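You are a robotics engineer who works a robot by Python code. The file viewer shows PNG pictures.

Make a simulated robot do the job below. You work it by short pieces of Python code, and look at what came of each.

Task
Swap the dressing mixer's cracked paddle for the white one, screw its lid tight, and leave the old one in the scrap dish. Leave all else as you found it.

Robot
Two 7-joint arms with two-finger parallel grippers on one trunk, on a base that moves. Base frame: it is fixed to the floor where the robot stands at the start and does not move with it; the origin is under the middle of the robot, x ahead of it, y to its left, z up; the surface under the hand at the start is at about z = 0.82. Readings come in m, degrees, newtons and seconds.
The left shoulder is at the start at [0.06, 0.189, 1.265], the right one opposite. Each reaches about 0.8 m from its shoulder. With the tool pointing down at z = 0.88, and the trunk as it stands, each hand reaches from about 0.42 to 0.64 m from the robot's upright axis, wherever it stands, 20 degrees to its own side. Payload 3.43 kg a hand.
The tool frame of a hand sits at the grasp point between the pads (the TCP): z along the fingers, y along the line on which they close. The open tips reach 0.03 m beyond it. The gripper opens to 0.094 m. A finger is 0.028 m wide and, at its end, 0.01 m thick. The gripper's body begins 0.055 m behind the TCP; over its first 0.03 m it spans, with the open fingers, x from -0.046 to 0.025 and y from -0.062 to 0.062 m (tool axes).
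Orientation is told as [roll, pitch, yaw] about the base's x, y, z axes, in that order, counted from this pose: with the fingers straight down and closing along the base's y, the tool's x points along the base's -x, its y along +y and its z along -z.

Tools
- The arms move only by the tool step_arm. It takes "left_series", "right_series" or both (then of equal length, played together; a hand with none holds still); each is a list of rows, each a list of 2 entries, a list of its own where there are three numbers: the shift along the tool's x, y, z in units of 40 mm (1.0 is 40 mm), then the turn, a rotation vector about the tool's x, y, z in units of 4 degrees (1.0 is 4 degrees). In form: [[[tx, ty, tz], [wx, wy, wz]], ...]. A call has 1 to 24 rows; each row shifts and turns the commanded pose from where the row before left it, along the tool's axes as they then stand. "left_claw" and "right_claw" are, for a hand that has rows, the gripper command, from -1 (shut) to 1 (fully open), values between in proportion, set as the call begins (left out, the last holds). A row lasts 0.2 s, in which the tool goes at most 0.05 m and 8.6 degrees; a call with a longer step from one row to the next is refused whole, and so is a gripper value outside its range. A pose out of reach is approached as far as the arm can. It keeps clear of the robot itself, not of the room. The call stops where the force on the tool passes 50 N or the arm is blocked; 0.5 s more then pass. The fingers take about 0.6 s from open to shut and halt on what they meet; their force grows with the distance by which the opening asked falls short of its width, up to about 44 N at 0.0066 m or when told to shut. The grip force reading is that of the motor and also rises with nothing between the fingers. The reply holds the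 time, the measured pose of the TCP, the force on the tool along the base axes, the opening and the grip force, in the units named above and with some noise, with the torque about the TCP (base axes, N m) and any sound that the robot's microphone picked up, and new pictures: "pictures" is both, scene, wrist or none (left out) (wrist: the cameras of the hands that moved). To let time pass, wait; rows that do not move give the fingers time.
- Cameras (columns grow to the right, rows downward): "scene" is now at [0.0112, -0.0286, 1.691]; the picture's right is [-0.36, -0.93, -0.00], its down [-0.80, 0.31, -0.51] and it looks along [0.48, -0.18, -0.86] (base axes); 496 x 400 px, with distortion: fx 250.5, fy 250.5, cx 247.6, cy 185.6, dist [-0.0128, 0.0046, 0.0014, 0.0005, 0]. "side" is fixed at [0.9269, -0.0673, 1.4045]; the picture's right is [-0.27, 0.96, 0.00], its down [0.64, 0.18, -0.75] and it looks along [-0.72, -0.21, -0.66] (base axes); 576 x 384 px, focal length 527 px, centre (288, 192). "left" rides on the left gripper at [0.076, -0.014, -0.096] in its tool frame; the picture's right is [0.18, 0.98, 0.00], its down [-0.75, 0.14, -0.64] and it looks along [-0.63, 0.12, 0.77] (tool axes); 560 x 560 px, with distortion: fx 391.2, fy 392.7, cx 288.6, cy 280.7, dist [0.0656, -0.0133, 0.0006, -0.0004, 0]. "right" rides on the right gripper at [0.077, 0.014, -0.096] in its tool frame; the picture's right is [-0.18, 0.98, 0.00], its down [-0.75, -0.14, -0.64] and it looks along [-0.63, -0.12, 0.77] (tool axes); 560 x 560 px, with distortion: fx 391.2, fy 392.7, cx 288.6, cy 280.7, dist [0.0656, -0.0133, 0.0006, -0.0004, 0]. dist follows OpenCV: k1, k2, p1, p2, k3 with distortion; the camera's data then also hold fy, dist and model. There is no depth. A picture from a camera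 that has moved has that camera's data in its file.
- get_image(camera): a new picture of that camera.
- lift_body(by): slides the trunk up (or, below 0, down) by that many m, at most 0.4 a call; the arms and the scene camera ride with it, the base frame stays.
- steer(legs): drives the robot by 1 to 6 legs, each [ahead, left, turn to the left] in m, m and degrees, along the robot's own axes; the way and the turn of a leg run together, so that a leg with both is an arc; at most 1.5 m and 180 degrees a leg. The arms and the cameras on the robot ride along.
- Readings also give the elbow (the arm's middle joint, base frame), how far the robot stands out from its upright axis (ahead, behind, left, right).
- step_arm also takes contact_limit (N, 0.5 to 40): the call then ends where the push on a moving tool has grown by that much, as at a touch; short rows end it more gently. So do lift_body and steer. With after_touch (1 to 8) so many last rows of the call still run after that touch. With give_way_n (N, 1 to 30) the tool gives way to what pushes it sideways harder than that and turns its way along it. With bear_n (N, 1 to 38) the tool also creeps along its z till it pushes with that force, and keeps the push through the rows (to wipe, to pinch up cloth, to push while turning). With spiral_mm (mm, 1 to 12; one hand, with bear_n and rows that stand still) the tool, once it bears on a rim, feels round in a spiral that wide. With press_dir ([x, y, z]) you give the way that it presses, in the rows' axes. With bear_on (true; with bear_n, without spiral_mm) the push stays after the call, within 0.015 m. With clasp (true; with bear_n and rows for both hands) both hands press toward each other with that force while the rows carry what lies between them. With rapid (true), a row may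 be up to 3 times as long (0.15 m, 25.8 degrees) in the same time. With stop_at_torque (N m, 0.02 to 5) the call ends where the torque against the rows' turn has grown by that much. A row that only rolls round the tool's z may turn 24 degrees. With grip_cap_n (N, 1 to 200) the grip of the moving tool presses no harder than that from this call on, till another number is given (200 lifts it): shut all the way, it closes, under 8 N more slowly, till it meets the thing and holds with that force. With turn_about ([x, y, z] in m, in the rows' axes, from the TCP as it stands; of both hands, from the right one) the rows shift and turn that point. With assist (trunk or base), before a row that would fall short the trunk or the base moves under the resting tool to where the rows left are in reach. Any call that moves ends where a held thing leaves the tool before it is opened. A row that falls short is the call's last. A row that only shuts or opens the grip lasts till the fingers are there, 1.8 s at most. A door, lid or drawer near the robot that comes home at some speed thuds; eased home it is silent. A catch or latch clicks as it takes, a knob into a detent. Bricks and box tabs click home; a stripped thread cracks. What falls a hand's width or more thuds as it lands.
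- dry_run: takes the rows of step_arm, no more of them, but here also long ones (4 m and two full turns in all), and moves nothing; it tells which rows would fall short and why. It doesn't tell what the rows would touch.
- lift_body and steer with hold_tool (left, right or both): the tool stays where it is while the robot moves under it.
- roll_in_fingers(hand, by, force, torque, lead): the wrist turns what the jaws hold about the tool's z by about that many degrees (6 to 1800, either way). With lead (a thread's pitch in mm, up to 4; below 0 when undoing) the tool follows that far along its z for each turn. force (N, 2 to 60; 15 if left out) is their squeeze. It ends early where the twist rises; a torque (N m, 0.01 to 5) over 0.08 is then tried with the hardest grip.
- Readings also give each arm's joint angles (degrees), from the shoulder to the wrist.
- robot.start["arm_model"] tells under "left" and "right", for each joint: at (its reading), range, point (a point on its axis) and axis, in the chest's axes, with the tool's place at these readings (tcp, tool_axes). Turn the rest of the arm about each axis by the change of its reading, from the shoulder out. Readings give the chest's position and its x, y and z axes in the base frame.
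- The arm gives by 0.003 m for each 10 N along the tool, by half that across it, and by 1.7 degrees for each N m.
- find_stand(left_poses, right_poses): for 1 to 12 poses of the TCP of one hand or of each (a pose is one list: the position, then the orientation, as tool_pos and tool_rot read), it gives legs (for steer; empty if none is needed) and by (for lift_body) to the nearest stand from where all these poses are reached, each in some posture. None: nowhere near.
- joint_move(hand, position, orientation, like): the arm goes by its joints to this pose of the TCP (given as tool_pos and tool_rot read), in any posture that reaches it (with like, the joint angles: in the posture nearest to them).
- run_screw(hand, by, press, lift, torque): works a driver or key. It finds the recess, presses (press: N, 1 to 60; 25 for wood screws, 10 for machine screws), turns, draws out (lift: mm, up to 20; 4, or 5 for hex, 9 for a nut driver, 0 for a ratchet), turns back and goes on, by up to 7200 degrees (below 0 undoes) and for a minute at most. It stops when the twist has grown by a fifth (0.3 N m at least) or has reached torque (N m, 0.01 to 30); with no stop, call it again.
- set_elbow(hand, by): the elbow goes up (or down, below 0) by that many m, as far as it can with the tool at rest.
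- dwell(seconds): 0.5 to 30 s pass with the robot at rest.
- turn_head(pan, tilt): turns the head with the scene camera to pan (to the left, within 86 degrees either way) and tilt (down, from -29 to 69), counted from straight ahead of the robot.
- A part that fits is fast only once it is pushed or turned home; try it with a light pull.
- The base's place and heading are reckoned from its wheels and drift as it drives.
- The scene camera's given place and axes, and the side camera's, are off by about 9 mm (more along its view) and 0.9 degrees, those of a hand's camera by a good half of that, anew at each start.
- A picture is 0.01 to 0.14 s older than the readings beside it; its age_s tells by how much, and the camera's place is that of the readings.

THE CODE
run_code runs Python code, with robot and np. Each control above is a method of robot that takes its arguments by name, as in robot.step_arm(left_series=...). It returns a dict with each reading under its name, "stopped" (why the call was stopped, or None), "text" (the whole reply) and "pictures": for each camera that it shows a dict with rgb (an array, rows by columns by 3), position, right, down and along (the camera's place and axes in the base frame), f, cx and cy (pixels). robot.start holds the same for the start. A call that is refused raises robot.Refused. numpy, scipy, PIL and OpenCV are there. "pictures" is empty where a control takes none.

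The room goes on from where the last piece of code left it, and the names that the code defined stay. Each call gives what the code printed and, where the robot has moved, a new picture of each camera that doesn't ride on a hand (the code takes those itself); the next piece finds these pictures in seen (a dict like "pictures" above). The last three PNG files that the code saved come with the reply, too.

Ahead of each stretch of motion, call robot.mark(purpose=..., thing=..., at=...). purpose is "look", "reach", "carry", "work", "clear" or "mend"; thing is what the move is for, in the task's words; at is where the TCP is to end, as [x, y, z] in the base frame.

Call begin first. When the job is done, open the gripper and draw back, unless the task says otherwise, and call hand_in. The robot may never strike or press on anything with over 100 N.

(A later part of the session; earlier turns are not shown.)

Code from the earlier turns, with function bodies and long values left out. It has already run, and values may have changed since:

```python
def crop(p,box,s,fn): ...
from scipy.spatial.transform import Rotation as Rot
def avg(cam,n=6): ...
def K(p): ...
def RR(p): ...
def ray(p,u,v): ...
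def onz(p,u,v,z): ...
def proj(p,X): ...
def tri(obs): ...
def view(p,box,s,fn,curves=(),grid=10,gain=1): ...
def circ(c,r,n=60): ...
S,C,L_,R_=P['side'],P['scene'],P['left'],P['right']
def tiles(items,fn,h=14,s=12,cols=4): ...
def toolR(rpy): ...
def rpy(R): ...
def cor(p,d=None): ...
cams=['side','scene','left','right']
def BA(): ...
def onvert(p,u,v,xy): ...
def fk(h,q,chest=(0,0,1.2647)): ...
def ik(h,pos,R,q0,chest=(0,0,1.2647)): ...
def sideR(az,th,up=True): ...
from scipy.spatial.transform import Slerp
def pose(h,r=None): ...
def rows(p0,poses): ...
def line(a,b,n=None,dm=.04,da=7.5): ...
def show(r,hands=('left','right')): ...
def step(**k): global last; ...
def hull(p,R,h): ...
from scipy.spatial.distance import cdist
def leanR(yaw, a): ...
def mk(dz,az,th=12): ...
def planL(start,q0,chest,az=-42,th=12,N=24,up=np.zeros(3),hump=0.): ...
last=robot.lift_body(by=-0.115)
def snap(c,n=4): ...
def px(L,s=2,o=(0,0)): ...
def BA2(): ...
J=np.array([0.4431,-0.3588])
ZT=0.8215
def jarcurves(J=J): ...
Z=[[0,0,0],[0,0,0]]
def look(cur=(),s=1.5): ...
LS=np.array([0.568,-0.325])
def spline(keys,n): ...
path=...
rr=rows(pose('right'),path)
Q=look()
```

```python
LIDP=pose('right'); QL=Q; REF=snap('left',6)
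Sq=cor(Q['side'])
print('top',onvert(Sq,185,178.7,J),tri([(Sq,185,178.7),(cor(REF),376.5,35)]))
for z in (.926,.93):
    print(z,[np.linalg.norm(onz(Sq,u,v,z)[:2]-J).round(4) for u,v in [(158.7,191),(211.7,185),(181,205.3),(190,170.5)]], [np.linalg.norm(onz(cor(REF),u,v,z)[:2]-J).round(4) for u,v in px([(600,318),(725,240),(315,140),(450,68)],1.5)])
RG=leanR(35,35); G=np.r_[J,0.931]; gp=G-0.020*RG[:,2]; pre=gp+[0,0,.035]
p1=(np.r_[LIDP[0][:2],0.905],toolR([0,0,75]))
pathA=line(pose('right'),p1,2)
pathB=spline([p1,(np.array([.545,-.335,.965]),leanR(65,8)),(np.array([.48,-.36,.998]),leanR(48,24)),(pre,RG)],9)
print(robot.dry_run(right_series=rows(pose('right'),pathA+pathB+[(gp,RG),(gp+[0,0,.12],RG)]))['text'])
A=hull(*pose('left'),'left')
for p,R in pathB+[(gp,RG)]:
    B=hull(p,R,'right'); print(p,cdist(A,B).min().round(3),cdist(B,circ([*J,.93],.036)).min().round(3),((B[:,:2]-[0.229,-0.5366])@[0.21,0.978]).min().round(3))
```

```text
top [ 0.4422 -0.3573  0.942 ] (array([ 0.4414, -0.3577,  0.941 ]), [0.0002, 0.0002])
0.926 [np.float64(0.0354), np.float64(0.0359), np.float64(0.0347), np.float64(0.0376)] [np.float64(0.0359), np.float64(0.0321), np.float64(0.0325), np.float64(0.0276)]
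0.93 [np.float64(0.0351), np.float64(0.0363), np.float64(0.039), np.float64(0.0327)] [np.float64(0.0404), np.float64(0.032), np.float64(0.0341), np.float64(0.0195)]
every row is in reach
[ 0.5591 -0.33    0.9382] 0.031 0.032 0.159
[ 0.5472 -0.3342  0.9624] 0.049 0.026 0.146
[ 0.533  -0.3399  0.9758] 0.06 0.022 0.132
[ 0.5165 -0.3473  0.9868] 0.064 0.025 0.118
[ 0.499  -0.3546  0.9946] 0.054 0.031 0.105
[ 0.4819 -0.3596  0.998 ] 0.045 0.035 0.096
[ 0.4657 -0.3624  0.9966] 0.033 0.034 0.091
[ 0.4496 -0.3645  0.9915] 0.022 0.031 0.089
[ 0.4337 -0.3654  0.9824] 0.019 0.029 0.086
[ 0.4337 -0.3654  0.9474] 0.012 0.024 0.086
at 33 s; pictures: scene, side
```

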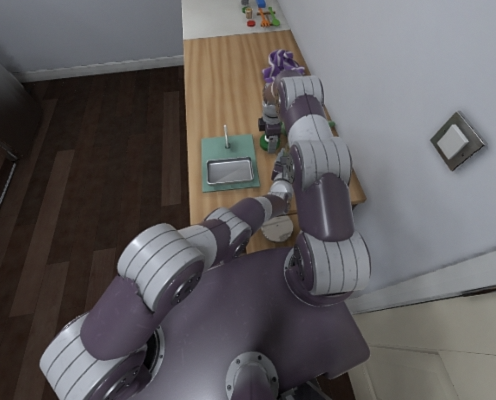

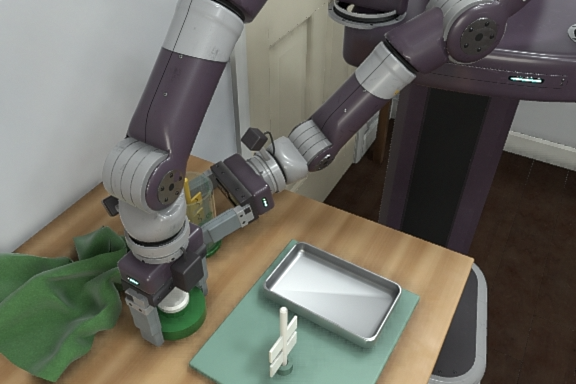

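```python
J=np.array([0.4423,-0.3582])
RG=leanR(39,35); G=np.r_[J,0.929]; gp=G-0.020*RG[:,2]; pre=gp+[0,0,.035]
pathB=spline([p1,(np.array([.547,-.335,.965]),leanR(66,8)),(np.array([.48,-.36,.996]),leanR(50,24)),(pre,RG)],9)
t=robot.dry_run(right_series=rows(pose('right'),pathA+pathB+[(gp,RG),(gp+[0,0,.12],RG)]))['text']; print(t)
assert t.startswith('every')
robot.mark(purpose='clear',thing='lid',at=[float(v) for v in p1[0]])
step(right_series=[Z,Z]+rows(pose('right'),pathA),right_claw=0.95)
robot.mark(purpose='reach',thing='cracked paddle',at=[float(v) for v in gp])
claw=lambda w:2*w/.094-1
step(right_series=rows(pose('right'),pathB),right_claw=claw(.022))
Q=look([circ([*J,.926],.0353),circ([*J,.942],.004,12),circ([*J,.84],.0115,20)])
view(cor(Q['side']),(80,60,300,280),4,'c.png',grid=20)
```

```text
every row is in reach
t 34.8 stopped: None
left tool_pos=[0.4372, -0.3537, 0.8704] tool_rot=[-0.2, 78.0, 138.7] ft_force=[0.5, 0.6, 0.3] moment=[-0.07, -0.07, -0.01] opening=0.0752 grasp_force=43.6 joint angles=[-61.2, 67.2, 56.7, 13.7, 31.9, -39.5, 158.6]
right tool_pos=[0.5688, -0.3283, 0.9056] tool_rot=[0.0, -0.2, 75.2] ft_force=[0.6, -0.4, 0.0] moment=[0.0, 0.0, 0.0] opening=0.0916 grasp_force=0.1 joint angles=[15.1, 58.2, 10.0, 61.6, 0.1, 50.1, -90.3]
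right joints allow a turn about the tool's z of [260.0, -80.0]
chest [0.0023, -0.0025, 1.1477]
t 37.2 stopped: None
left tool_pos=[0.4375, -0.354, 0.8704] tool_rot=[-0.2, 78.1, 138.7] ft_force=[0.8, -1.3, 0.7] moment=[-0.05, -0.07, 0.0] opening=0.0752 grasp_force=44.0 joint angles=[-61.1, 67.4, 56.6, 13.6, 31.8, -39.5, 158.7]
right tool_pos=[0.4349, -0.3647, 0.9814] tool_rot=[0.1, -34.6, 38.2] ft_force=[0.2, 0.5, 0.5] moment=[-0.02, -0.02, 0.02] opening=0.0217 grasp_force=0.0 joint angles=[41.1, 22.0, 30.2, 97.2, 59.4, 40.6, -129.5]
right joints allow a turn about the tool's z of [300.0, -50.0]
chest [0.0009, -0.0032, 1.1481]
at 37 s; pictures: scene, side, a.png, b.png, c.png
```

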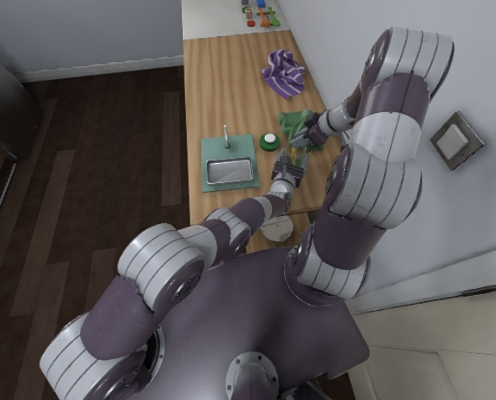

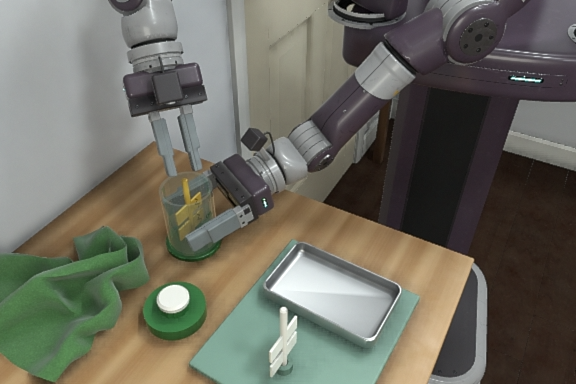

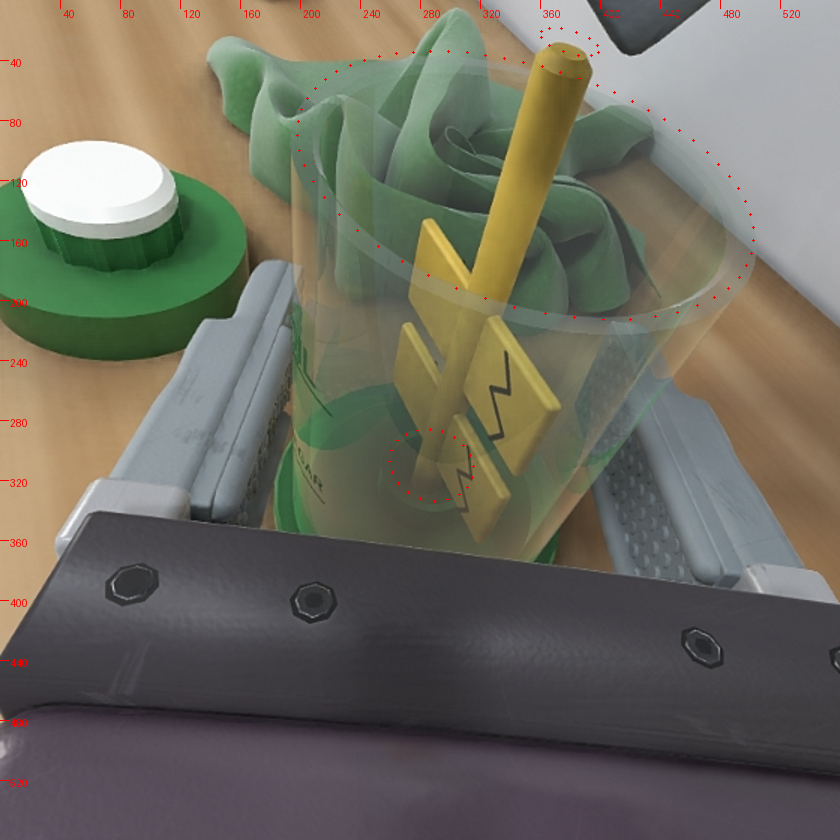

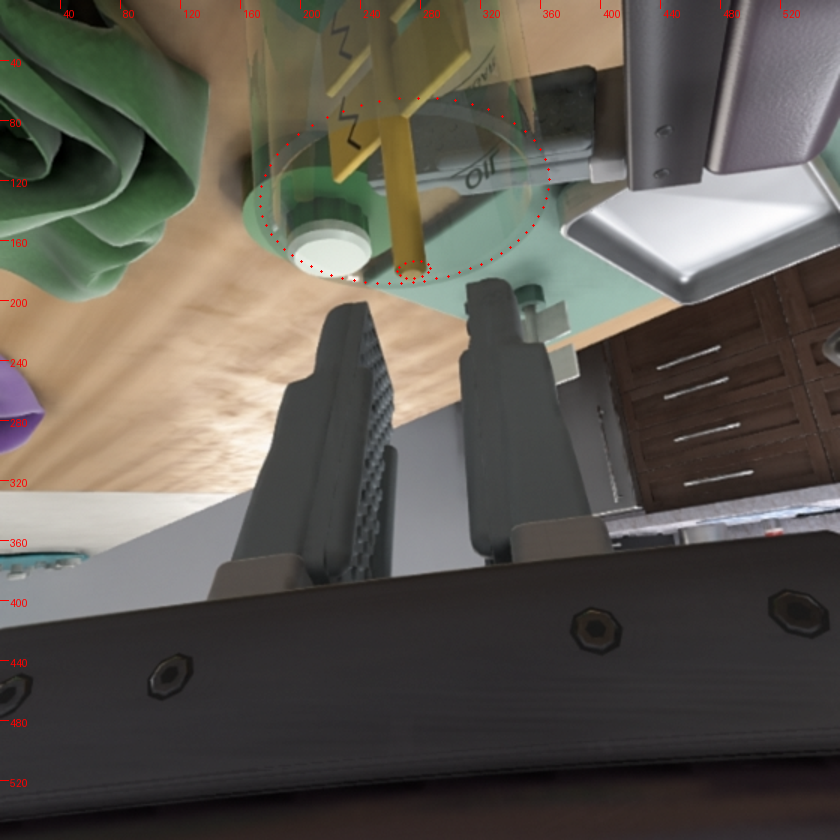

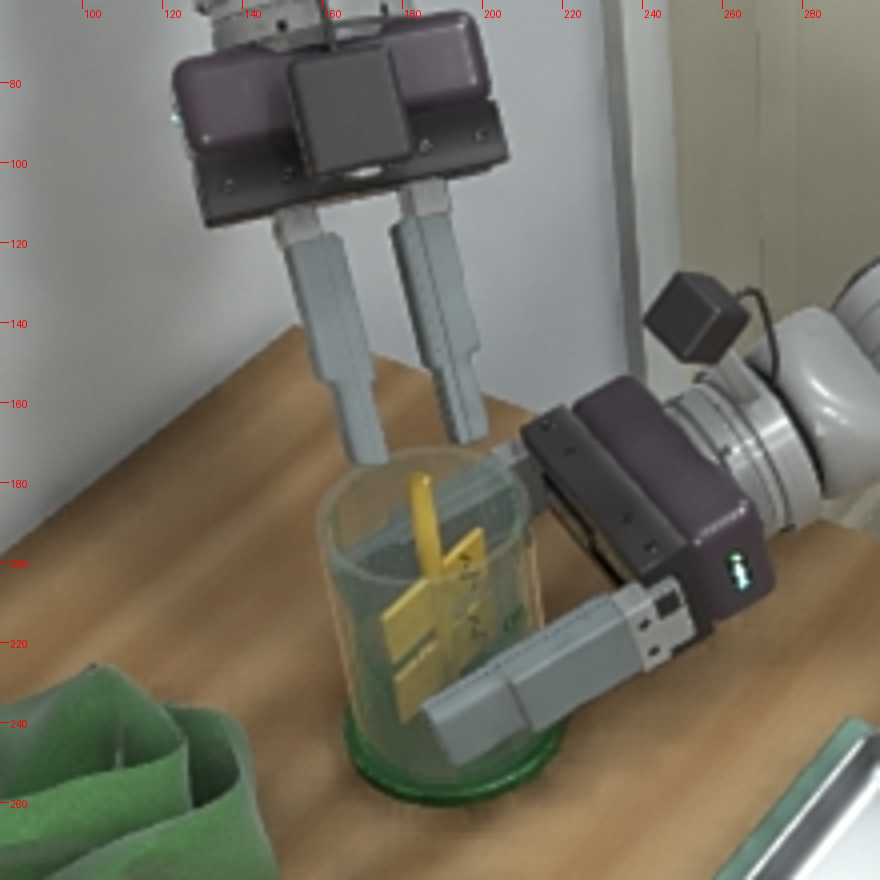

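```python
Q5=Q
robot.mark(purpose='reach',thing='cracked paddle',at=[float(v) for v in gp])
step(right_series=rows(pose('right'),line(pose('right'),(gp+[.0005,0,0],RG),3)))
step(right_series=[Z],right_claw=-1,grip_cap_n=30)
GOLD=pose('right'); Q6={c:snap(c,2) for c in cams}
robot.mark(purpose='work',thing='cracked paddle',at=[float(v) for v in gp+[0,0,.025]])
p,R=pose('right')
step(right_series=rows((p,R),[(p+[0,0,d],R) for d in (.002,.004,.007,.011,.015,.02,.025)]),contact_limit=14)
Q=look()
view(cor(Q['side']),(80,60,300,280),4,'c.png',grid=20)
```

```text
t 38.2 stopped: None
left tool_pos=[0.4374, -0.354, 0.8704] tool_rot=[-0.2, 78.0, 138.7] ft_force=[0.9, -0.5, 1.0] moment=[-0.07, -0.03, 0.02] opening=0.0752 grasp_force=43.8 joint angles=[-61.1, 67.4, 56.6, 13.7, 31.9, -39.4, 158.7]
right tool_pos=[0.4343, -0.364, 0.9452] tool_rot=[0.1, -34.9, 39.6] ft_force=[0.1, 0.0, -0.3] moment=[0.02, -0.01, 0.01] opening=0.0217 grasp_force=0.0 joint angles=[41.4, 25.9, 33.9, 94.0, 63.6, 39.1, -136.3]
right joints allow a turn about the tool's z of [310.0, -40.0]
chest [0.0007, -0.0031, 1.1481]
t 39.3 stopped: None
left tool_pos=[0.4374, -0.3539, 0.8704] tool_rot=[-0.2, 78.0, 138.7] ft_force=[-0.2, -0.6, 2.1] moment=[-0.04, -0.03, 0.0] opening=0.0752 grasp_force=43.7 joint angles=[-61.1, 67.2, 56.7, 13.7, 31.8, -39.4, 158.7]
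right tool_pos=[0.4338, -0.3648, 0.944] tool_rot=[-0.1, -35.1, 39.6] ft_force=[1.5, -1.1, 0.4] moment=[-0.17, -0.14, -0.01] opening=0.0066 grasp_force=28.2 joint angles=[41.5, 25.9, 34.0, 93.8, 63.8, 39.1, -136.6]
left_mean force [0.12, -0.29, 1.32]
right_mean force [0.54, -0.4, 0.22]
right joints allow a turn about the tool's z of [310.0, -40.0]
chest [0.001, -0.0033, 1.1481]
t 41.1 stopped: None
left tool_pos=[0.4374, -0.3539, 0.8704] tool_rot=[-0.2, 78.0, 138.7] ft_force=[-1.1, 0.3, 0.9] moment=[-0.04, -0.02, 0.01] opening=0.0752 grasp_force=44.0 joint angles=[-61.1, 67.3, 56.6, 13.7, 31.8, -39.4, 158.7]
right tool_pos=[0.4334, -0.3638, 0.97] tool_rot=[0.1, -35.0, 39.6] ft_force=[0.6, -0.3, 0.6] moment=[-0.02, -0.03, 0.0] opening=0.0067 grasp_force=27.9 joint angles=[41.4, 23.0, 31.8, 95.7, 60.3, 40.7, -132.0]
right joints allow a turn about the tool's z of [310.0, -40.0]
chest [0.0007, -0.0031, 1.1481]
at 41 s; pictures: scene, side, a.png, b.png, c.png
```

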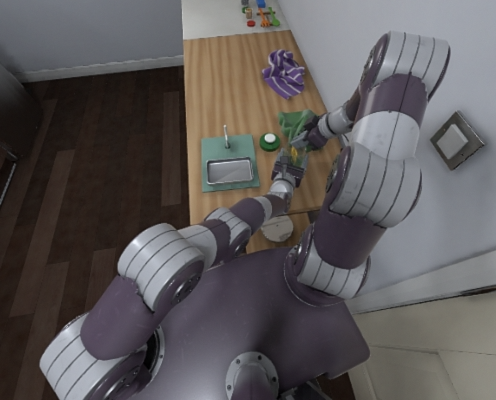

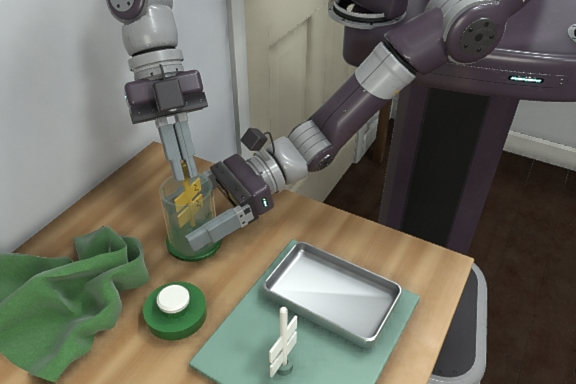

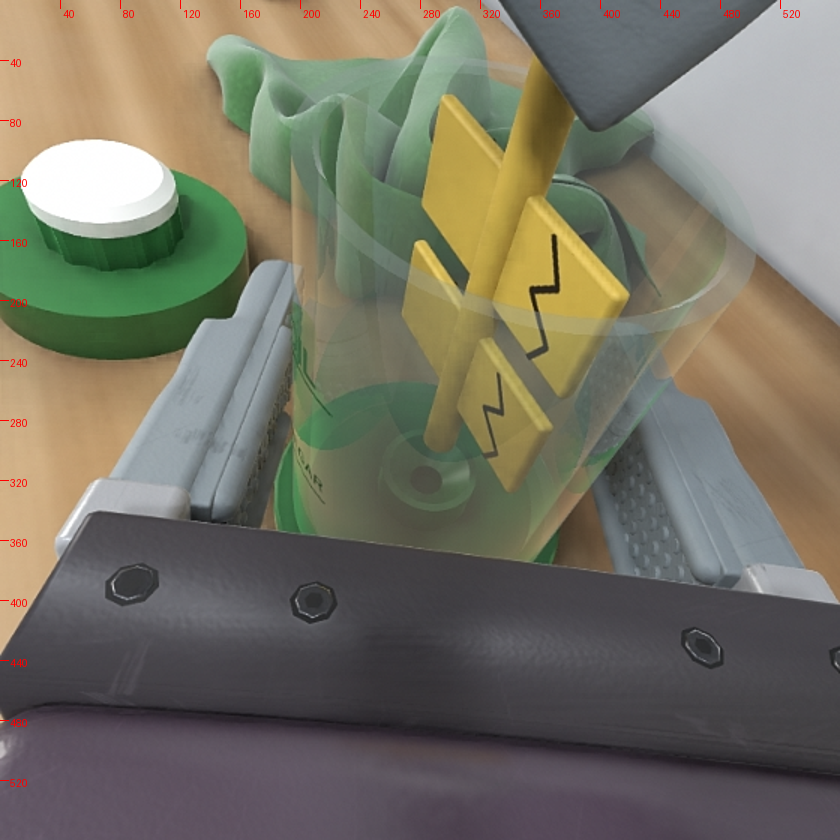

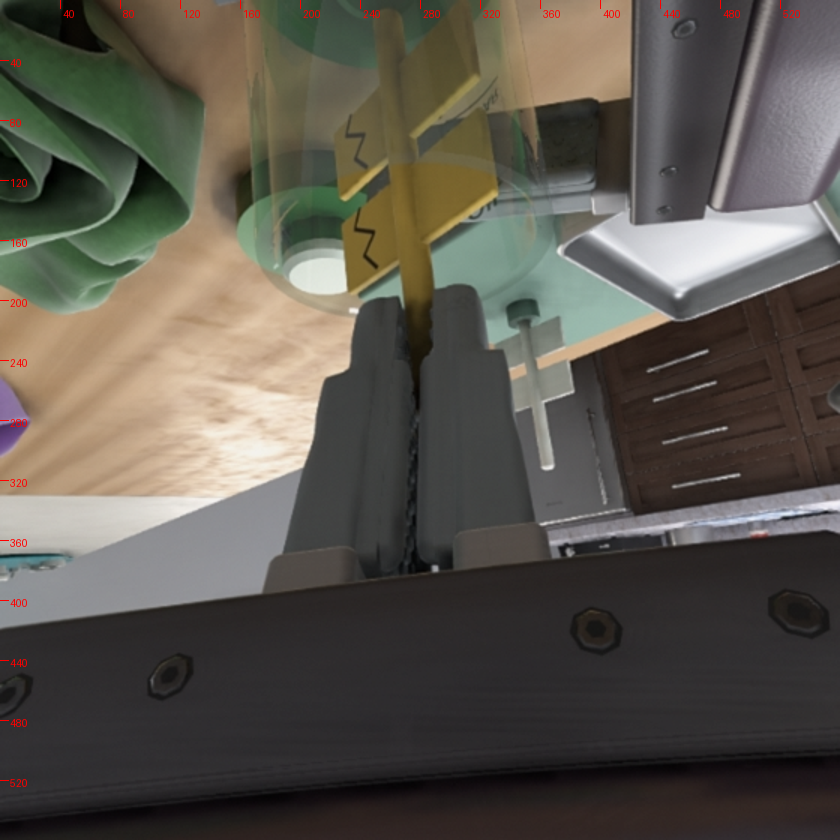

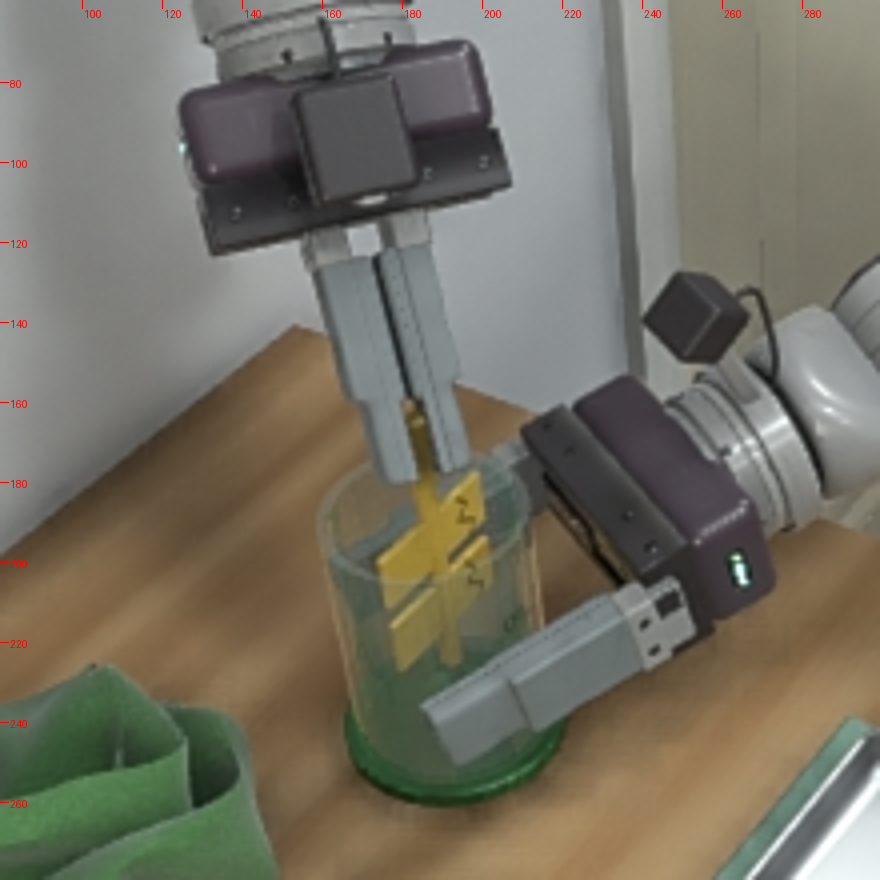

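```python
Q7=Q; st7=last; Sq=cor(Q['side']); Lq=cor(Q['left']); Rq=cor(Q['right'])
foot,e=tri([(Sq,192.2,224.3),(Lq,294,292.5)]); print(foot,e,onvert(Sq,192.2,224.3,J))
b1=tri([(Sq,174,198.8),(Lq,297.5,64),(Rq,331,129)]); b2=tri([(Sq,198.6,177.8),(Lq,417,198),(Rq,232.5,196)]); print(b1,b2)
print('white top',tri([(Sq,283.2,309),(Rq,364.5,311.5)]),'holder',tri([(Sq,284.2,363.3),(Rq,349.3,214)]))
Sc,Lc=cor(S),cor(L_)
D=np.array([onz(Sc,u,v,0.85) for u,v in [(300,242),(263,286),(369,341),(400.5,289)]]); DC=D.mean(0); print(D,DC)
p,R=pose('right'); bd=b1[0]-b2[0]; bd[2]=0; bd/=np.linalg.norm(bd)
PAD=np.array([foot,foot+[0,0,.117]]+[foot+s*.026*bd+[0,0,h] for s in(-1,1) for h in(.021,.072)]); PADt=(PAD-p)@R
psi=96
Rf=leanR(psi,-34); W=PADt@Rf.T
ft=DC[:2]-0.056*np.array([np.cos(np.radians(psi)),np.sin(np.radians(psi))])
pf=np.r_[ft-W[0,:2],0.8325-W[:,2].min()]; print(pf,W+pf)
up1=(p+[0,0,.095],R)
path=line((p,R),up1,4)+spline([up1,(np.array([.462,-.29,1.065]),leanR(56,19)),(np.array([.487,-.17,1.0]),leanR(80,-12)),(pf+[0,0,.035],leanR(psi,-33)),(pf+[0,0,.012],Rf)],15)
A=hull(*pose('left'),'left')
for pp,RR_ in path[3:]:
    Wp=PADt@RR_.T+pp; print(pp,Wp[0],cdist(A,np.r_[Wp,hull(pp,RR_,'right')]).min().round(3))
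rr=rows((p,R),path); print(max(np.linalg.norm(r[1])*4 for r in rr),robot.dry_run(right_series=rows((p,R),path+[(pf,Rf)]))['text'])
```

```text
[ 0.4409 -0.3578  0.8539] [0.0008, 0.0008] [ 0.4421 -0.3578  0.8556]
(array([ 0.4484, -0.3527,  0.9206]), [0.0197, 0.0121, 0.0249]) (array([ 0.426 , -0.3606,  0.9297]), [0.0132, 0.0147, 0.0247])
white top (array([ 0.6076, -0.1696,  0.944 ]), [0.0002, 0.0002]) holder (array([ 0.6089, -0.1682,  0.8417]), [0.0002, 0.0002])
[[ 0.4256 -0.2002  0.85  ]
 [ 0.5149 -0.2253  0.85  ]
 [ 0.5566 -0.0787  0.85  ]
 [ 0.4682 -0.053   0.85  ]] [ 0.4913 -0.1393  0.85  ]
[ 0.4859 -0.0906  0.8984] [[ 0.4972 -0.195   0.8477]
 [ 0.4856 -0.0864  0.8897]
 [ 0.4871 -0.1851  0.878 ]
 [ 0.482  -0.1378  0.8963]
 [ 0.5031 -0.1658  0.8325]
 [ 0.4981 -0.1185  0.8508]]
[ 0.4334 -0.3638  1.065 ] [ 0.4409 -0.3578  0.9489] 0.044
[ 0.4423 -0.3437  1.065 ] [ 0.4437 -0.3438  0.9485] 0.043
[ 0.4506 -0.3237  1.065 ] [ 0.4464 -0.3305  0.9488] 0.041
[ 0.4577 -0.3039  1.065 ] [ 0.4485 -0.3178  0.9497] 0.044
[ 0.4635 -0.2845  1.0648] [ 0.4504 -0.3063  0.9511] 0.037
[ 0.469  -0.2652  1.0607] [ 0.454  -0.297   0.9496] 0.034
[ 0.4744 -0.2462  1.0524] [ 0.4582 -0.2876  0.9447] 0.036
[ 0.4793 -0.2273  1.041 ] [ 0.4627 -0.2782  0.9376] 0.038
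[ 0.4832 -0.2085  1.0279] [ 0.4669 -0.2686  0.9293] 0.035
[ 0.4859 -0.1898  1.0141] [ 0.4707 -0.2585  0.9212] 0.037
[ 0.487  -0.1711  1.0008] [ 0.4736 -0.2479  0.9141] 0.043
[ 0.4869 -0.1495  0.9885] [ 0.4782 -0.2341  0.9088] 0.055
[ 0.4865 -0.1251  0.9756] [ 0.4834 -0.2165  0.9035] 0.072
[ 0.4861 -0.1038  0.9604] [ 0.4889 -0.2011  0.8964] 0.087
[ 0.4859 -0.0916  0.9412] [ 0.4949 -0.1937  0.8857] 0.097
[ 0.4859 -0.0906  0.9104] [ 0.4972 -0.195   0.8597] 0.098
6.149071252784187 every row is in reach
at 41 s; pictures: scene, side
```

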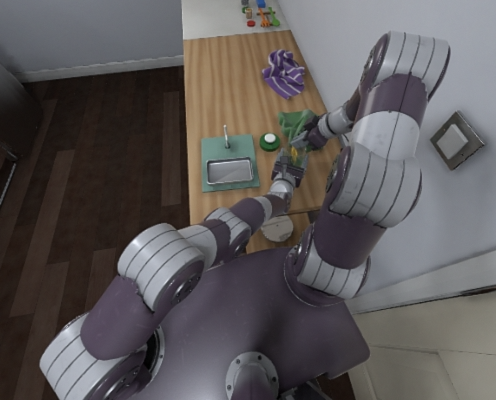

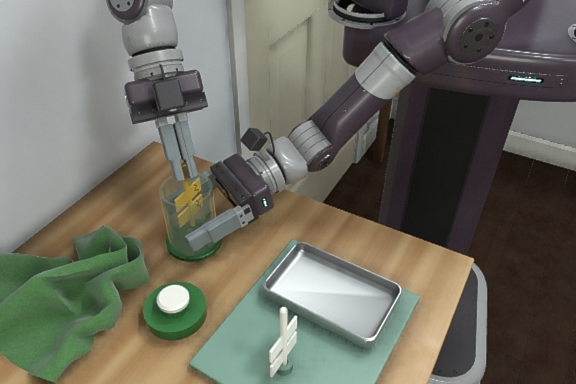

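```python
b1=tri([(Sq,174,198.8),(Lq,297.5,64),(Rq,232.5,196)]); b2=tri([(Sq,198.6,177.8),(Lq,417,198),(Rq,331,129)]); print(b1,b2)
bd=b1[0]-b2[0]; bd[2]=0; print(np.linalg.norm(bd),np.degrees(np.arctan2(bd[1],bd[0]))); bd/=np.linalg.norm(bd)
foot=np.array([.4416,-.3578,.8535])
PAD=np.array([foot,foot+[0,0,.115]]+[foot+s*.026*bd+[0,0,h] for s in(-1,1) for h in(.021,.072)]); PADt=(PAD-p)@R
W=PADt@Rf.T
pf=np.r_[ft-W[0,:2],0.8325-W[:,2].min()]; print(pf,W+pf)
path=line((p,R),up1,4)+spline([up1,(np.array([.468,-.29,1.065]),leanR(56,19)),(np.array([.49,-.17,1.0]),leanR(80,-12)),(pf+[0,0,.035],leanR(psi,-33)),(pf+[0,0,.012],Rf)],14)
rr=rows((p,R),path); t=robot.dry_run(right_series=rows((p,R),path+[(pf,Rf)]))['text']; print(t)
assert t.startswith('every') and max(b1[1]+b2[1])<.003
robot.mark(purpose='carry',thing='cracked paddle',at=[float(v) for v in pf])
step(right_series=rr)
pp,Rp=pose('right')
Q=look([PADt@Rp.T+pp,W+pf])
view(cor(Q['side']),(230,150,460,384),4,'c.png',[W+pf],grid=20)
```

```text
(array([ 0.4676, -0.3633,  0.9247]), [0.0012, 0.002, 0.0012]) (array([ 0.4156, -0.3507,  0.9241]), [0.0006, 0.0013, 0.0012])
0.053560213647941744 -13.563582571127489
[ 0.4854 -0.0905  0.8907] [[ 0.4972 -0.195   0.8395]
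 [ 0.4858 -0.0882  0.8807]
 [ 0.475  -0.1832  0.8615]
 [ 0.4699 -0.1359  0.8798]
 [ 0.5152 -0.1677  0.8325]
 [ 0.5102 -0.1204  0.8508]]
every row is in reach
t 45.0 stopped: stopped in row 18 (left hand): the arm was blocked (arm near the robot's body); the commanded pose is now the measured one
left tool_pos=[0.4371, -0.3532, 0.8704] tool_rot=[-0.3, 77.9, 138.7] ft_force=[0.4, -0.9, 0.0] moment=[0.0, -0.03, 0.04] opening=0.0752 grasp_force=44.3 joint angles=[-61.2, 67.5, 56.5, 13.7, 32.1, -39.5, 158.5]
right tool_pos=[0.4866, -0.1117, 0.9608] tool_rot=[-0.7, 24.7, 89.1] ft_force=[-0.6, 0.2, 0.9] moment=[0.02, 0.02, 0.01] opening=0.0066 grasp_force=28.9 joint angles=[-21.2, 38.2, 19.3, 81.3, -29.0, 54.0, -48.1]
right joints allow a turn about the tool's z of [220.0, -120.0]
stops so far 1
stopped in row 18 (left hand) the arm was blocked (arm near the robot's body); the commanded pose is now the measured one
chest [0.0004, -0.0012, 1.1477]
at 45 s; pictures: scene, side, a.png, b.png, c.png
```

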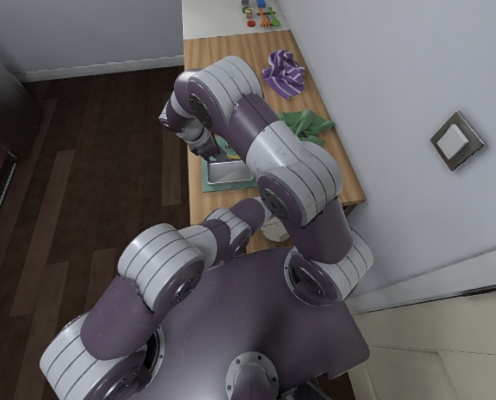

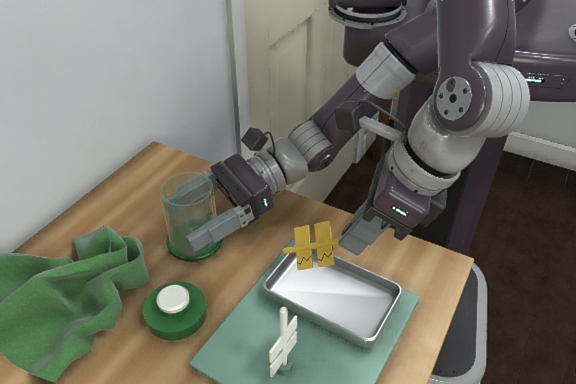

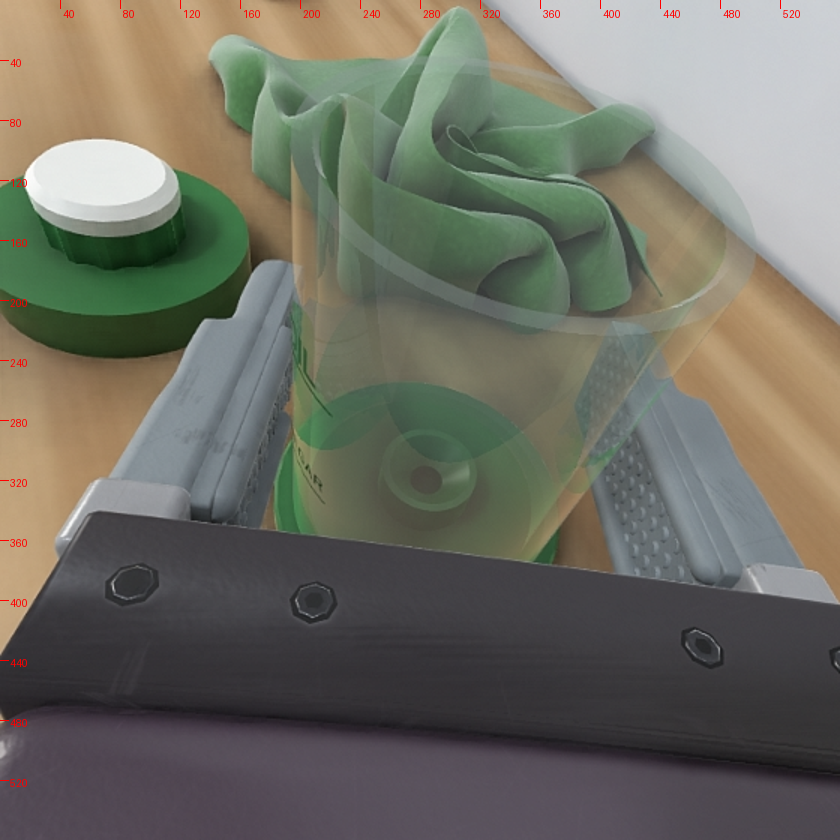

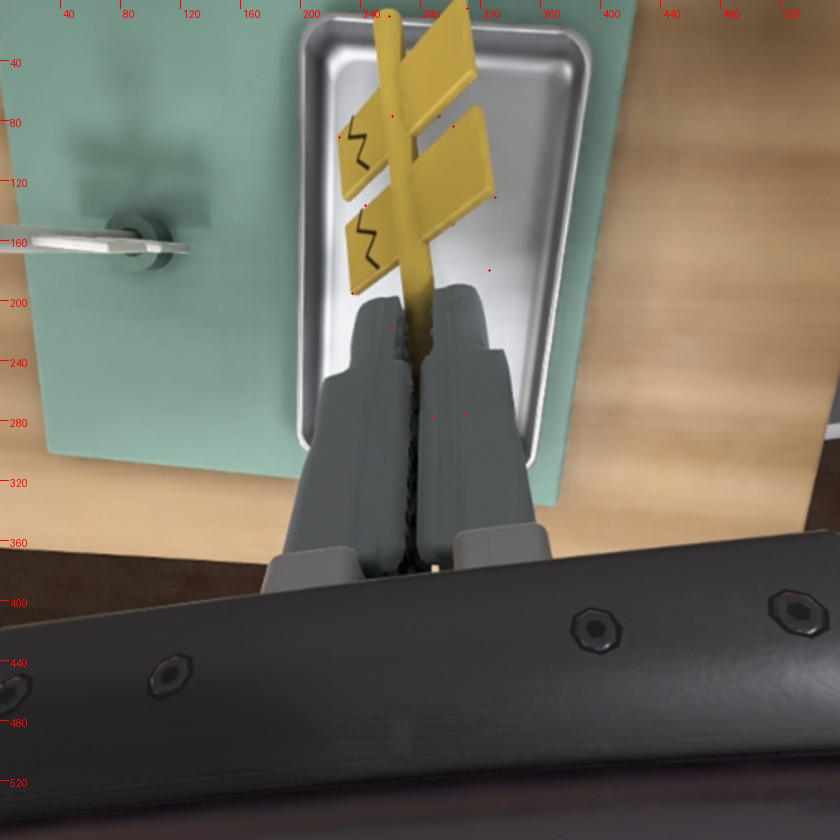

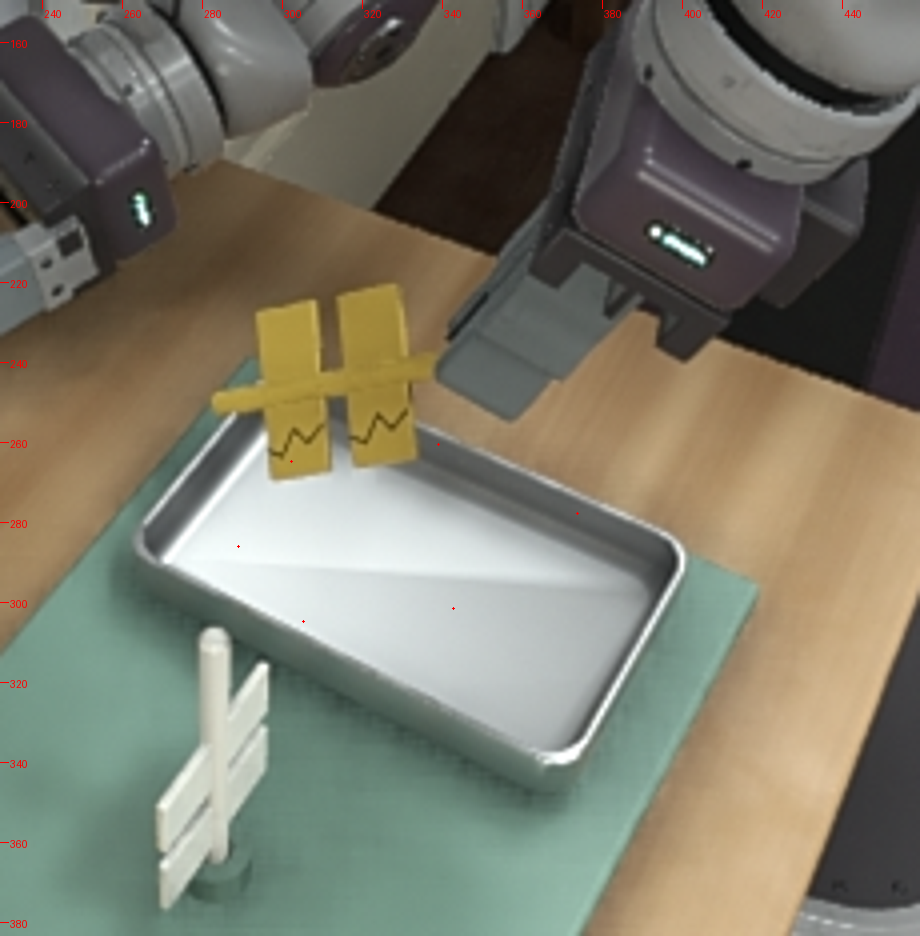

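```python
Q8=Q
print(last['text'])
ch=np.array(last['chest position'])
def chain(h,q):
    t,_,pts=fk(h,q,ch); pts=np.r_[pts[1:],[t]]
    return np.concatenate([np.linspace(pts[i],pts[i+1],10) for i in range(len(pts)-1)])
cl=chain('left',last['left_joint angles']); print(fk('left',last['left_joint angles'],ch)[2])
qr=np.array(last['right_joint angles']); print(fk('right',qr,ch)[2],cdist(cl,chain('right',qr)).min())
for ps,b in((96,34),(90,30),(88,27)):
    Rf=leanR(ps,-b); W=PADt@Rf.T
    ft=DC[:2]-0.055*np.array([np.cos(np.radians(ps)),np.sin(np.radians(ps))]); pf=np.r_[ft-W[0,:2],0.8325-W[:,2].min()]
    q,e=ik('right',pf,Rf,qr,ch); print(ps,b,pf,q.round(),e,cdist(cl,chain('right',q)).min())
    rr=rows(pose('right'),line(pose('right'),(pf,Rf),4))
    print(robot.dry_run(right_series=rr)['text'],'|',robot.dry_run(right_series=rr,left_series=[Z]*4)['text'])
```

```text
t: 45.0
left_tool_pos: [0.4371, -0.3532, 0.8704]
left_tool_rot: [-0.3, 77.9, 138.7]
left_ft_force: [0.4, -0.9, 0.0]
left_moment: [0.0, -0.03, 0.04]
left_opening: 0.0752
left_grasp_force: 44.3
left_joint angles: [-61.2, 67.5, 56.5, 13.7, 32.1, -39.5, 158.5]
left_elbow: [0.184, -0.0355, 1.0919]
right_tool_pos: [0.4866, -0.1117, 0.9608]
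right_tool_rot: [-0.7, 24.7, 89.1]
right_ft_force: [-0.6, 0.2, 0.9]
right_moment: [0.02, 0.02, 0.01]
right_opening: 0.0066
right_grasp_force: 28.9
right_joint angles: [-21.2, 38.2, 19.3, 81.3, -29.0, 54.0, -48.1]
right_elbow: [0.2955, -0.0992, 1.328]
right joints allow a turn about the tool's z of: [220.0, -120.0]
trunk travel left (down, up): [-0.72, 0.27]
robot x, y, heading: [-0.0005, -0.0003, 0.1]
stands out: [0.539, 0.23, 0.277, 0.41]
chest position: [0.0004, -0.0012, 1.1477]
chest axes: [[1.0, 0.0003, -0.0012], [-0.0003, 1.0, 0.001], [0.0012, -0.001, 1.0]]
head pan, tilt: [-20.9, 59.1]
stops so far: 1
stopped in row 18 (left hand): the arm was blocked (arm near the robot's body); the commanded pose is now the measured one
[[ 0.0592  0.1891  1.0479]
 [ 0.0591  0.1892  1.1479]
 [ 0.1297  0.0607  1.2089]
 [ 0.1838 -0.0377  1.0916]
 [ 0.2243 -0.1112  1.0511]
 [ 0.2841 -0.2199  0.9152]
 [ 0.3358 -0.2648  0.9008]]
[[ 0.0592 -0.1886  1.0484]
 [ 0.059  -0.1884  1.1484]
 [ 0.1504 -0.1528  1.2732]
 [ 0.2926 -0.0976  1.3293]
 [ 0.3702 -0.0676  1.287 ]
 [ 0.4832 -0.024   1.1487]
 [ 0.4838 -0.0534  1.0851]] 0.19286153958547558
96 34 [ 0.4853 -0.0895  0.8907] [-27.  62.  -2.  89. -41.  53. -38.] 0.04792156508965225 0.1507619320578604
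every row is in reach | every row is in reach
90 30 [ 0.4905 -0.093   0.8961] [-25.  65. -11.  91. -35.  53. -40.] 0.31852624747948866 0.14917464260187724
every row is in reach | every row is in reach
88 27 [ 0.492  -0.0962  0.9   ] [-23.  53.  13.  78. -31.  53. -43.] 0.005792507574234187 0.17220544109188285
every row is in reach | every row is in reach
at 45 s; pictures: scene, side
```

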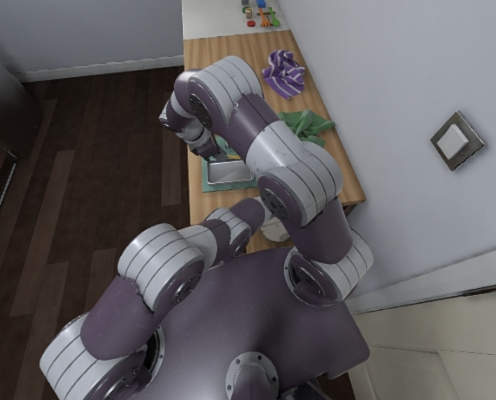

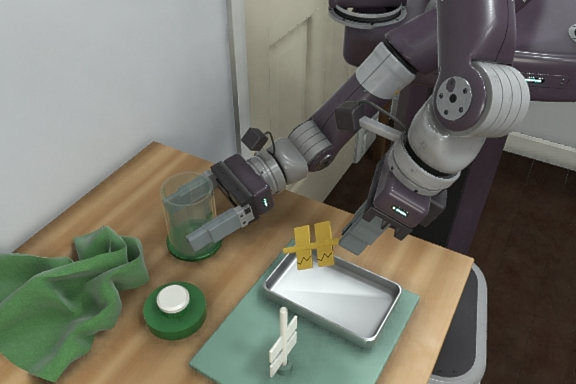

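```python
robot.mark(purpose='carry',thing='cracked paddle',at=[float(v) for v in pf+[0,.005,-.018]])
a=(pf+[0,0,.02],Rf)
path=line(pose('right'),a,4)+line(a,(pf,Rf),3)+line((pf,Rf),(pf+[0,.005,-.018],Rf),4)
step(right_series=rows(pose('right'),path),contact_limit=4,grip_cap_n=6)
Q=look()
view(cor(Q['side']),(230,150,460,384),4,'c.png',grid=20)
```

```text
t 48.2 stopped: stopped in row 8 (right hand): the force on the tool changed by as much as was asked; the commanded pose now lies on the row's line, as far along as the tool got
left tool_pos=[0.4372, -0.3533, 0.8704] tool_rot=[-0.3, 77.9, 138.6] ft_force=[-0.2, 1.4, 0.8] moment=[0.0, 0.01, -0.05] opening=0.0752 grasp_force=44.1 joint angles=[-61.2, 67.4, 56.4, 13.7, 32.1, -39.4, 158.4]
right tool_pos=[0.4924, -0.0941, 0.9063] tool_rot=[0.1, 27.1, 88.2] ft_force=[-0.3, 0.5, -0.3] moment=[0.0, 0.02, -0.03] opening=0.0065 grasp_force=28.6 joint angles=[-23.3, 48.3, 19.6, 74.0, -30.5, 54.5, -43.1]
right joints allow a turn about the tool's z of [210.0, -130.0]
stops so far 1
stopped in row 8 (right hand) the force on the tool changed by as much as was asked; the commanded pose now lies on the row's line, as far along as the tool got
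chest [0.0008, -0.0008, 1.1477]
at 48 s; pictures: scene, side, a.png, b.png, c.png
```

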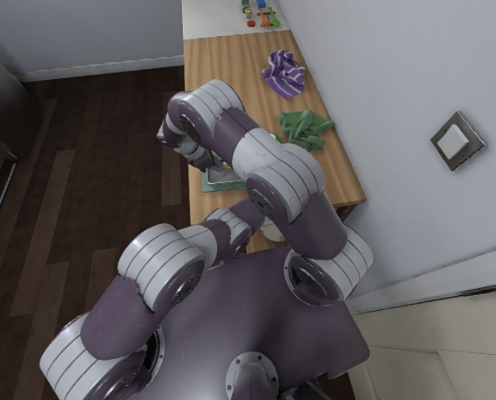

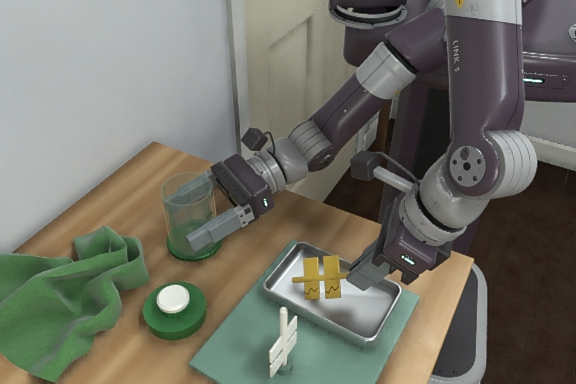

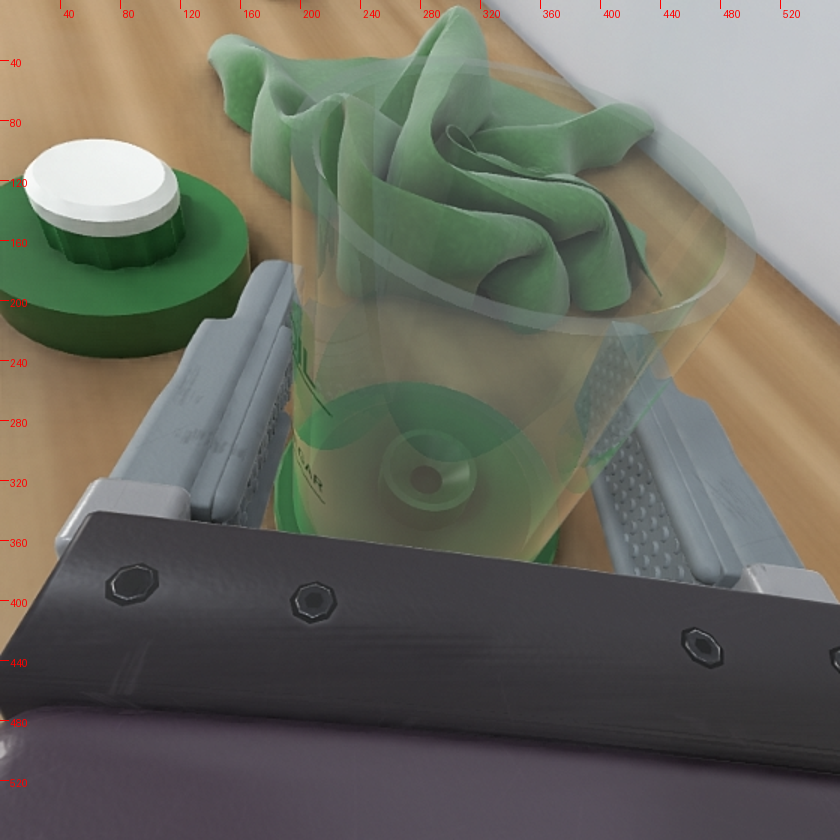

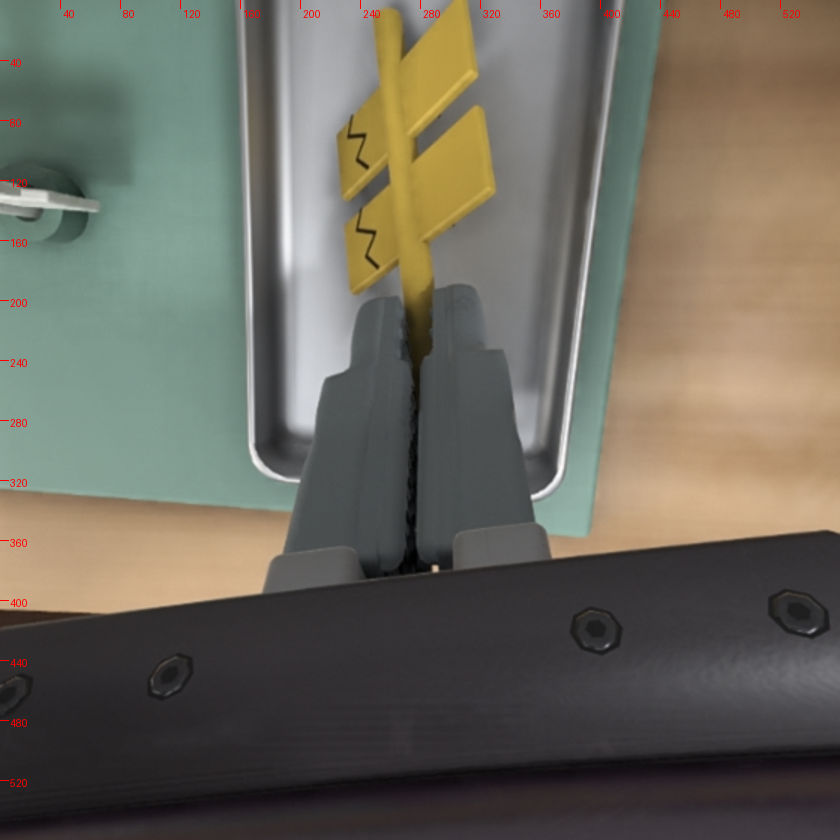

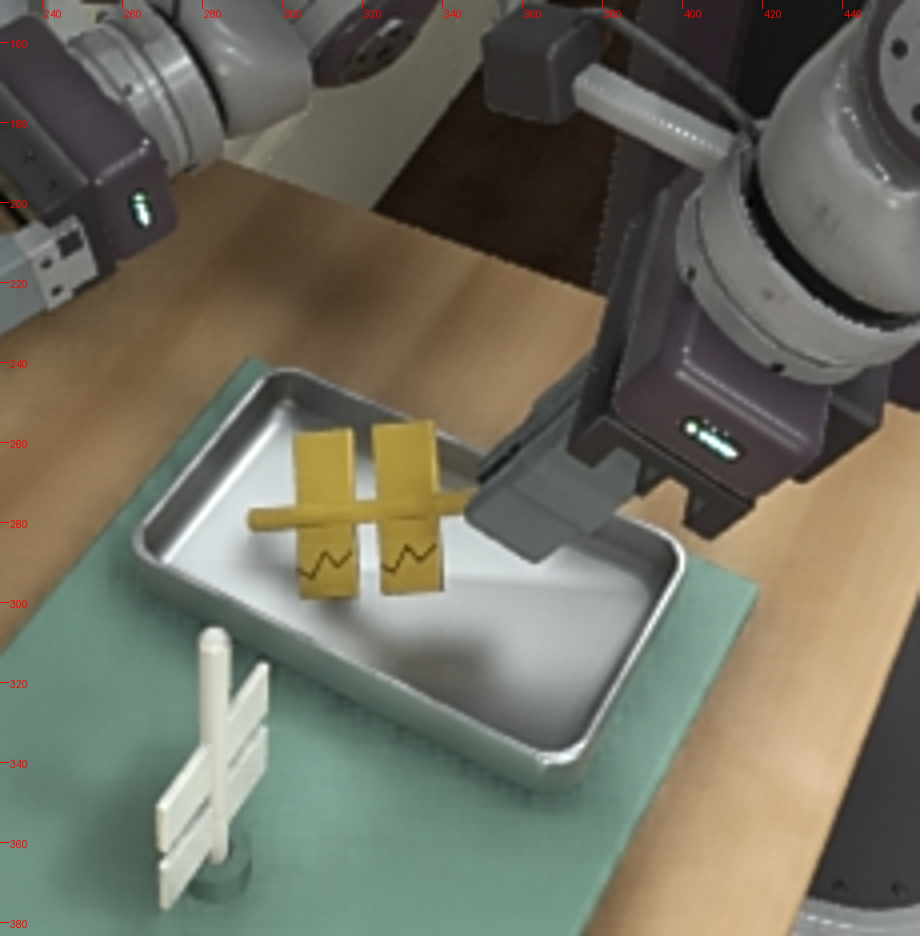

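```python
print('holder',tri([(cor(Q8['side']),284.2,363.3),(cor(Q7['right']),349.3,214),(cor(Q8['right']),87,160)]))
Pw=np.array([0.6082,-0.1692])
RW=leanR(35,27); gw=np.r_[Pw,0.930]-0.019*RW[:,2]; pre=gw+[0,0,.035]
p,R=pose('right')
path=spline([(p,R),(p+[0.003,0,.035],leanR(84,-20)),(np.array([.55,-.14,.99]),leanR(56,10)),(pre,RW)],11)
t=robot.dry_run(right_series=rows((p,R),path+[(gw,RW),(gw+[0,0,.04],RW),(gw+[-.06,-.07,.11],RW),(gw+np.r_[J-Pw,.115],RW),(gw+np.r_[J-Pw,0],RW)]))['text']; print(t)
assert t.startswith('every')
robot.mark(purpose='clear',thing='cracked paddle',at=[float(v) for v in p])
step(right_series=[Z,Z],right_claw=claw(.024),grip_cap_n=200)
robot.mark(purpose='reach',thing='white paddle',at=[float(v) for v in gw])
step(right_series=rows(pose('right'),path))
Q=look([circ([*Pw,.943],.004,12),circ([*Pw,.841],.0105,20)])
view(cor(Q['side']),(200,150,430,384),4,'c.png',grid=20)
```

```text
holder (array([ 0.609 , -0.1689,  0.8422]), [0.0009, 0.0005, 0.0013])
every row is in reach
t 49.0 stopped: None
left tool_pos=[0.4372, -0.3533, 0.8704] tool_rot=[-0.2, 77.9, 138.6] ft_force=[-1.3, 0.9, 0.1] moment=[0.0, -0.08, -0.04] opening=0.0752 grasp_force=44.1 joint angles=[-61.2, 67.4, 56.5, 13.7, 32.1, -39.4, 158.4]
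right tool_pos=[0.4927, -0.0969, 0.9064] tool_rot=[0.1, 27.0, 88.2] ft_force=[0.5, 0.2, 0.2] moment=[0.01, 0.04, 0.01] opening=0.0247 grasp_force=0.1 joint angles=[-23.3, 48.3, 19.6, 74.1, -30.5, 54.5, -43.2]
left_mean force [-0.31, 0.92, -0.04]
right_mean force [-0.07, 0.24, 0.18]
right joints allow a turn about the tool's z of [210.0, -130.0]
stops so far 1
chest [0.0009, -0.0009, 1.1477]
t 51.7 stopped: None
left tool_pos=[0.4371, -0.3534, 0.8704] tool_rot=[-0.3, 77.9, 138.8] ft_force=[-0.7, 1.5, 0.1] moment=[0.07, 0.04, 0.04] opening=0.0752 grasp_force=44.2 joint angles=[-61.2, 67.3, 56.6, 13.8, 32.0, -39.3, 158.5]
right tool_pos=[0.6006, -0.1729, 0.9817] tool_rot=[0.0, -27.2, 34.8] ft_force=[0.3, 0.4, -0.5] moment=[-0.03, 0.01, 0.02] opening=0.0247 grasp_force=0.1 joint angles=[4.5, 35.9, 22.3, 76.7, 37.0, 28.5, -69.6]
right joints allow a turn about the tool's z of [240.0, -110.0]
stops so far 1
chest [0.0008, -0.0013, 1.1477]
at 52 s; pictures: scene, side, a.png, b.png, c.png
```

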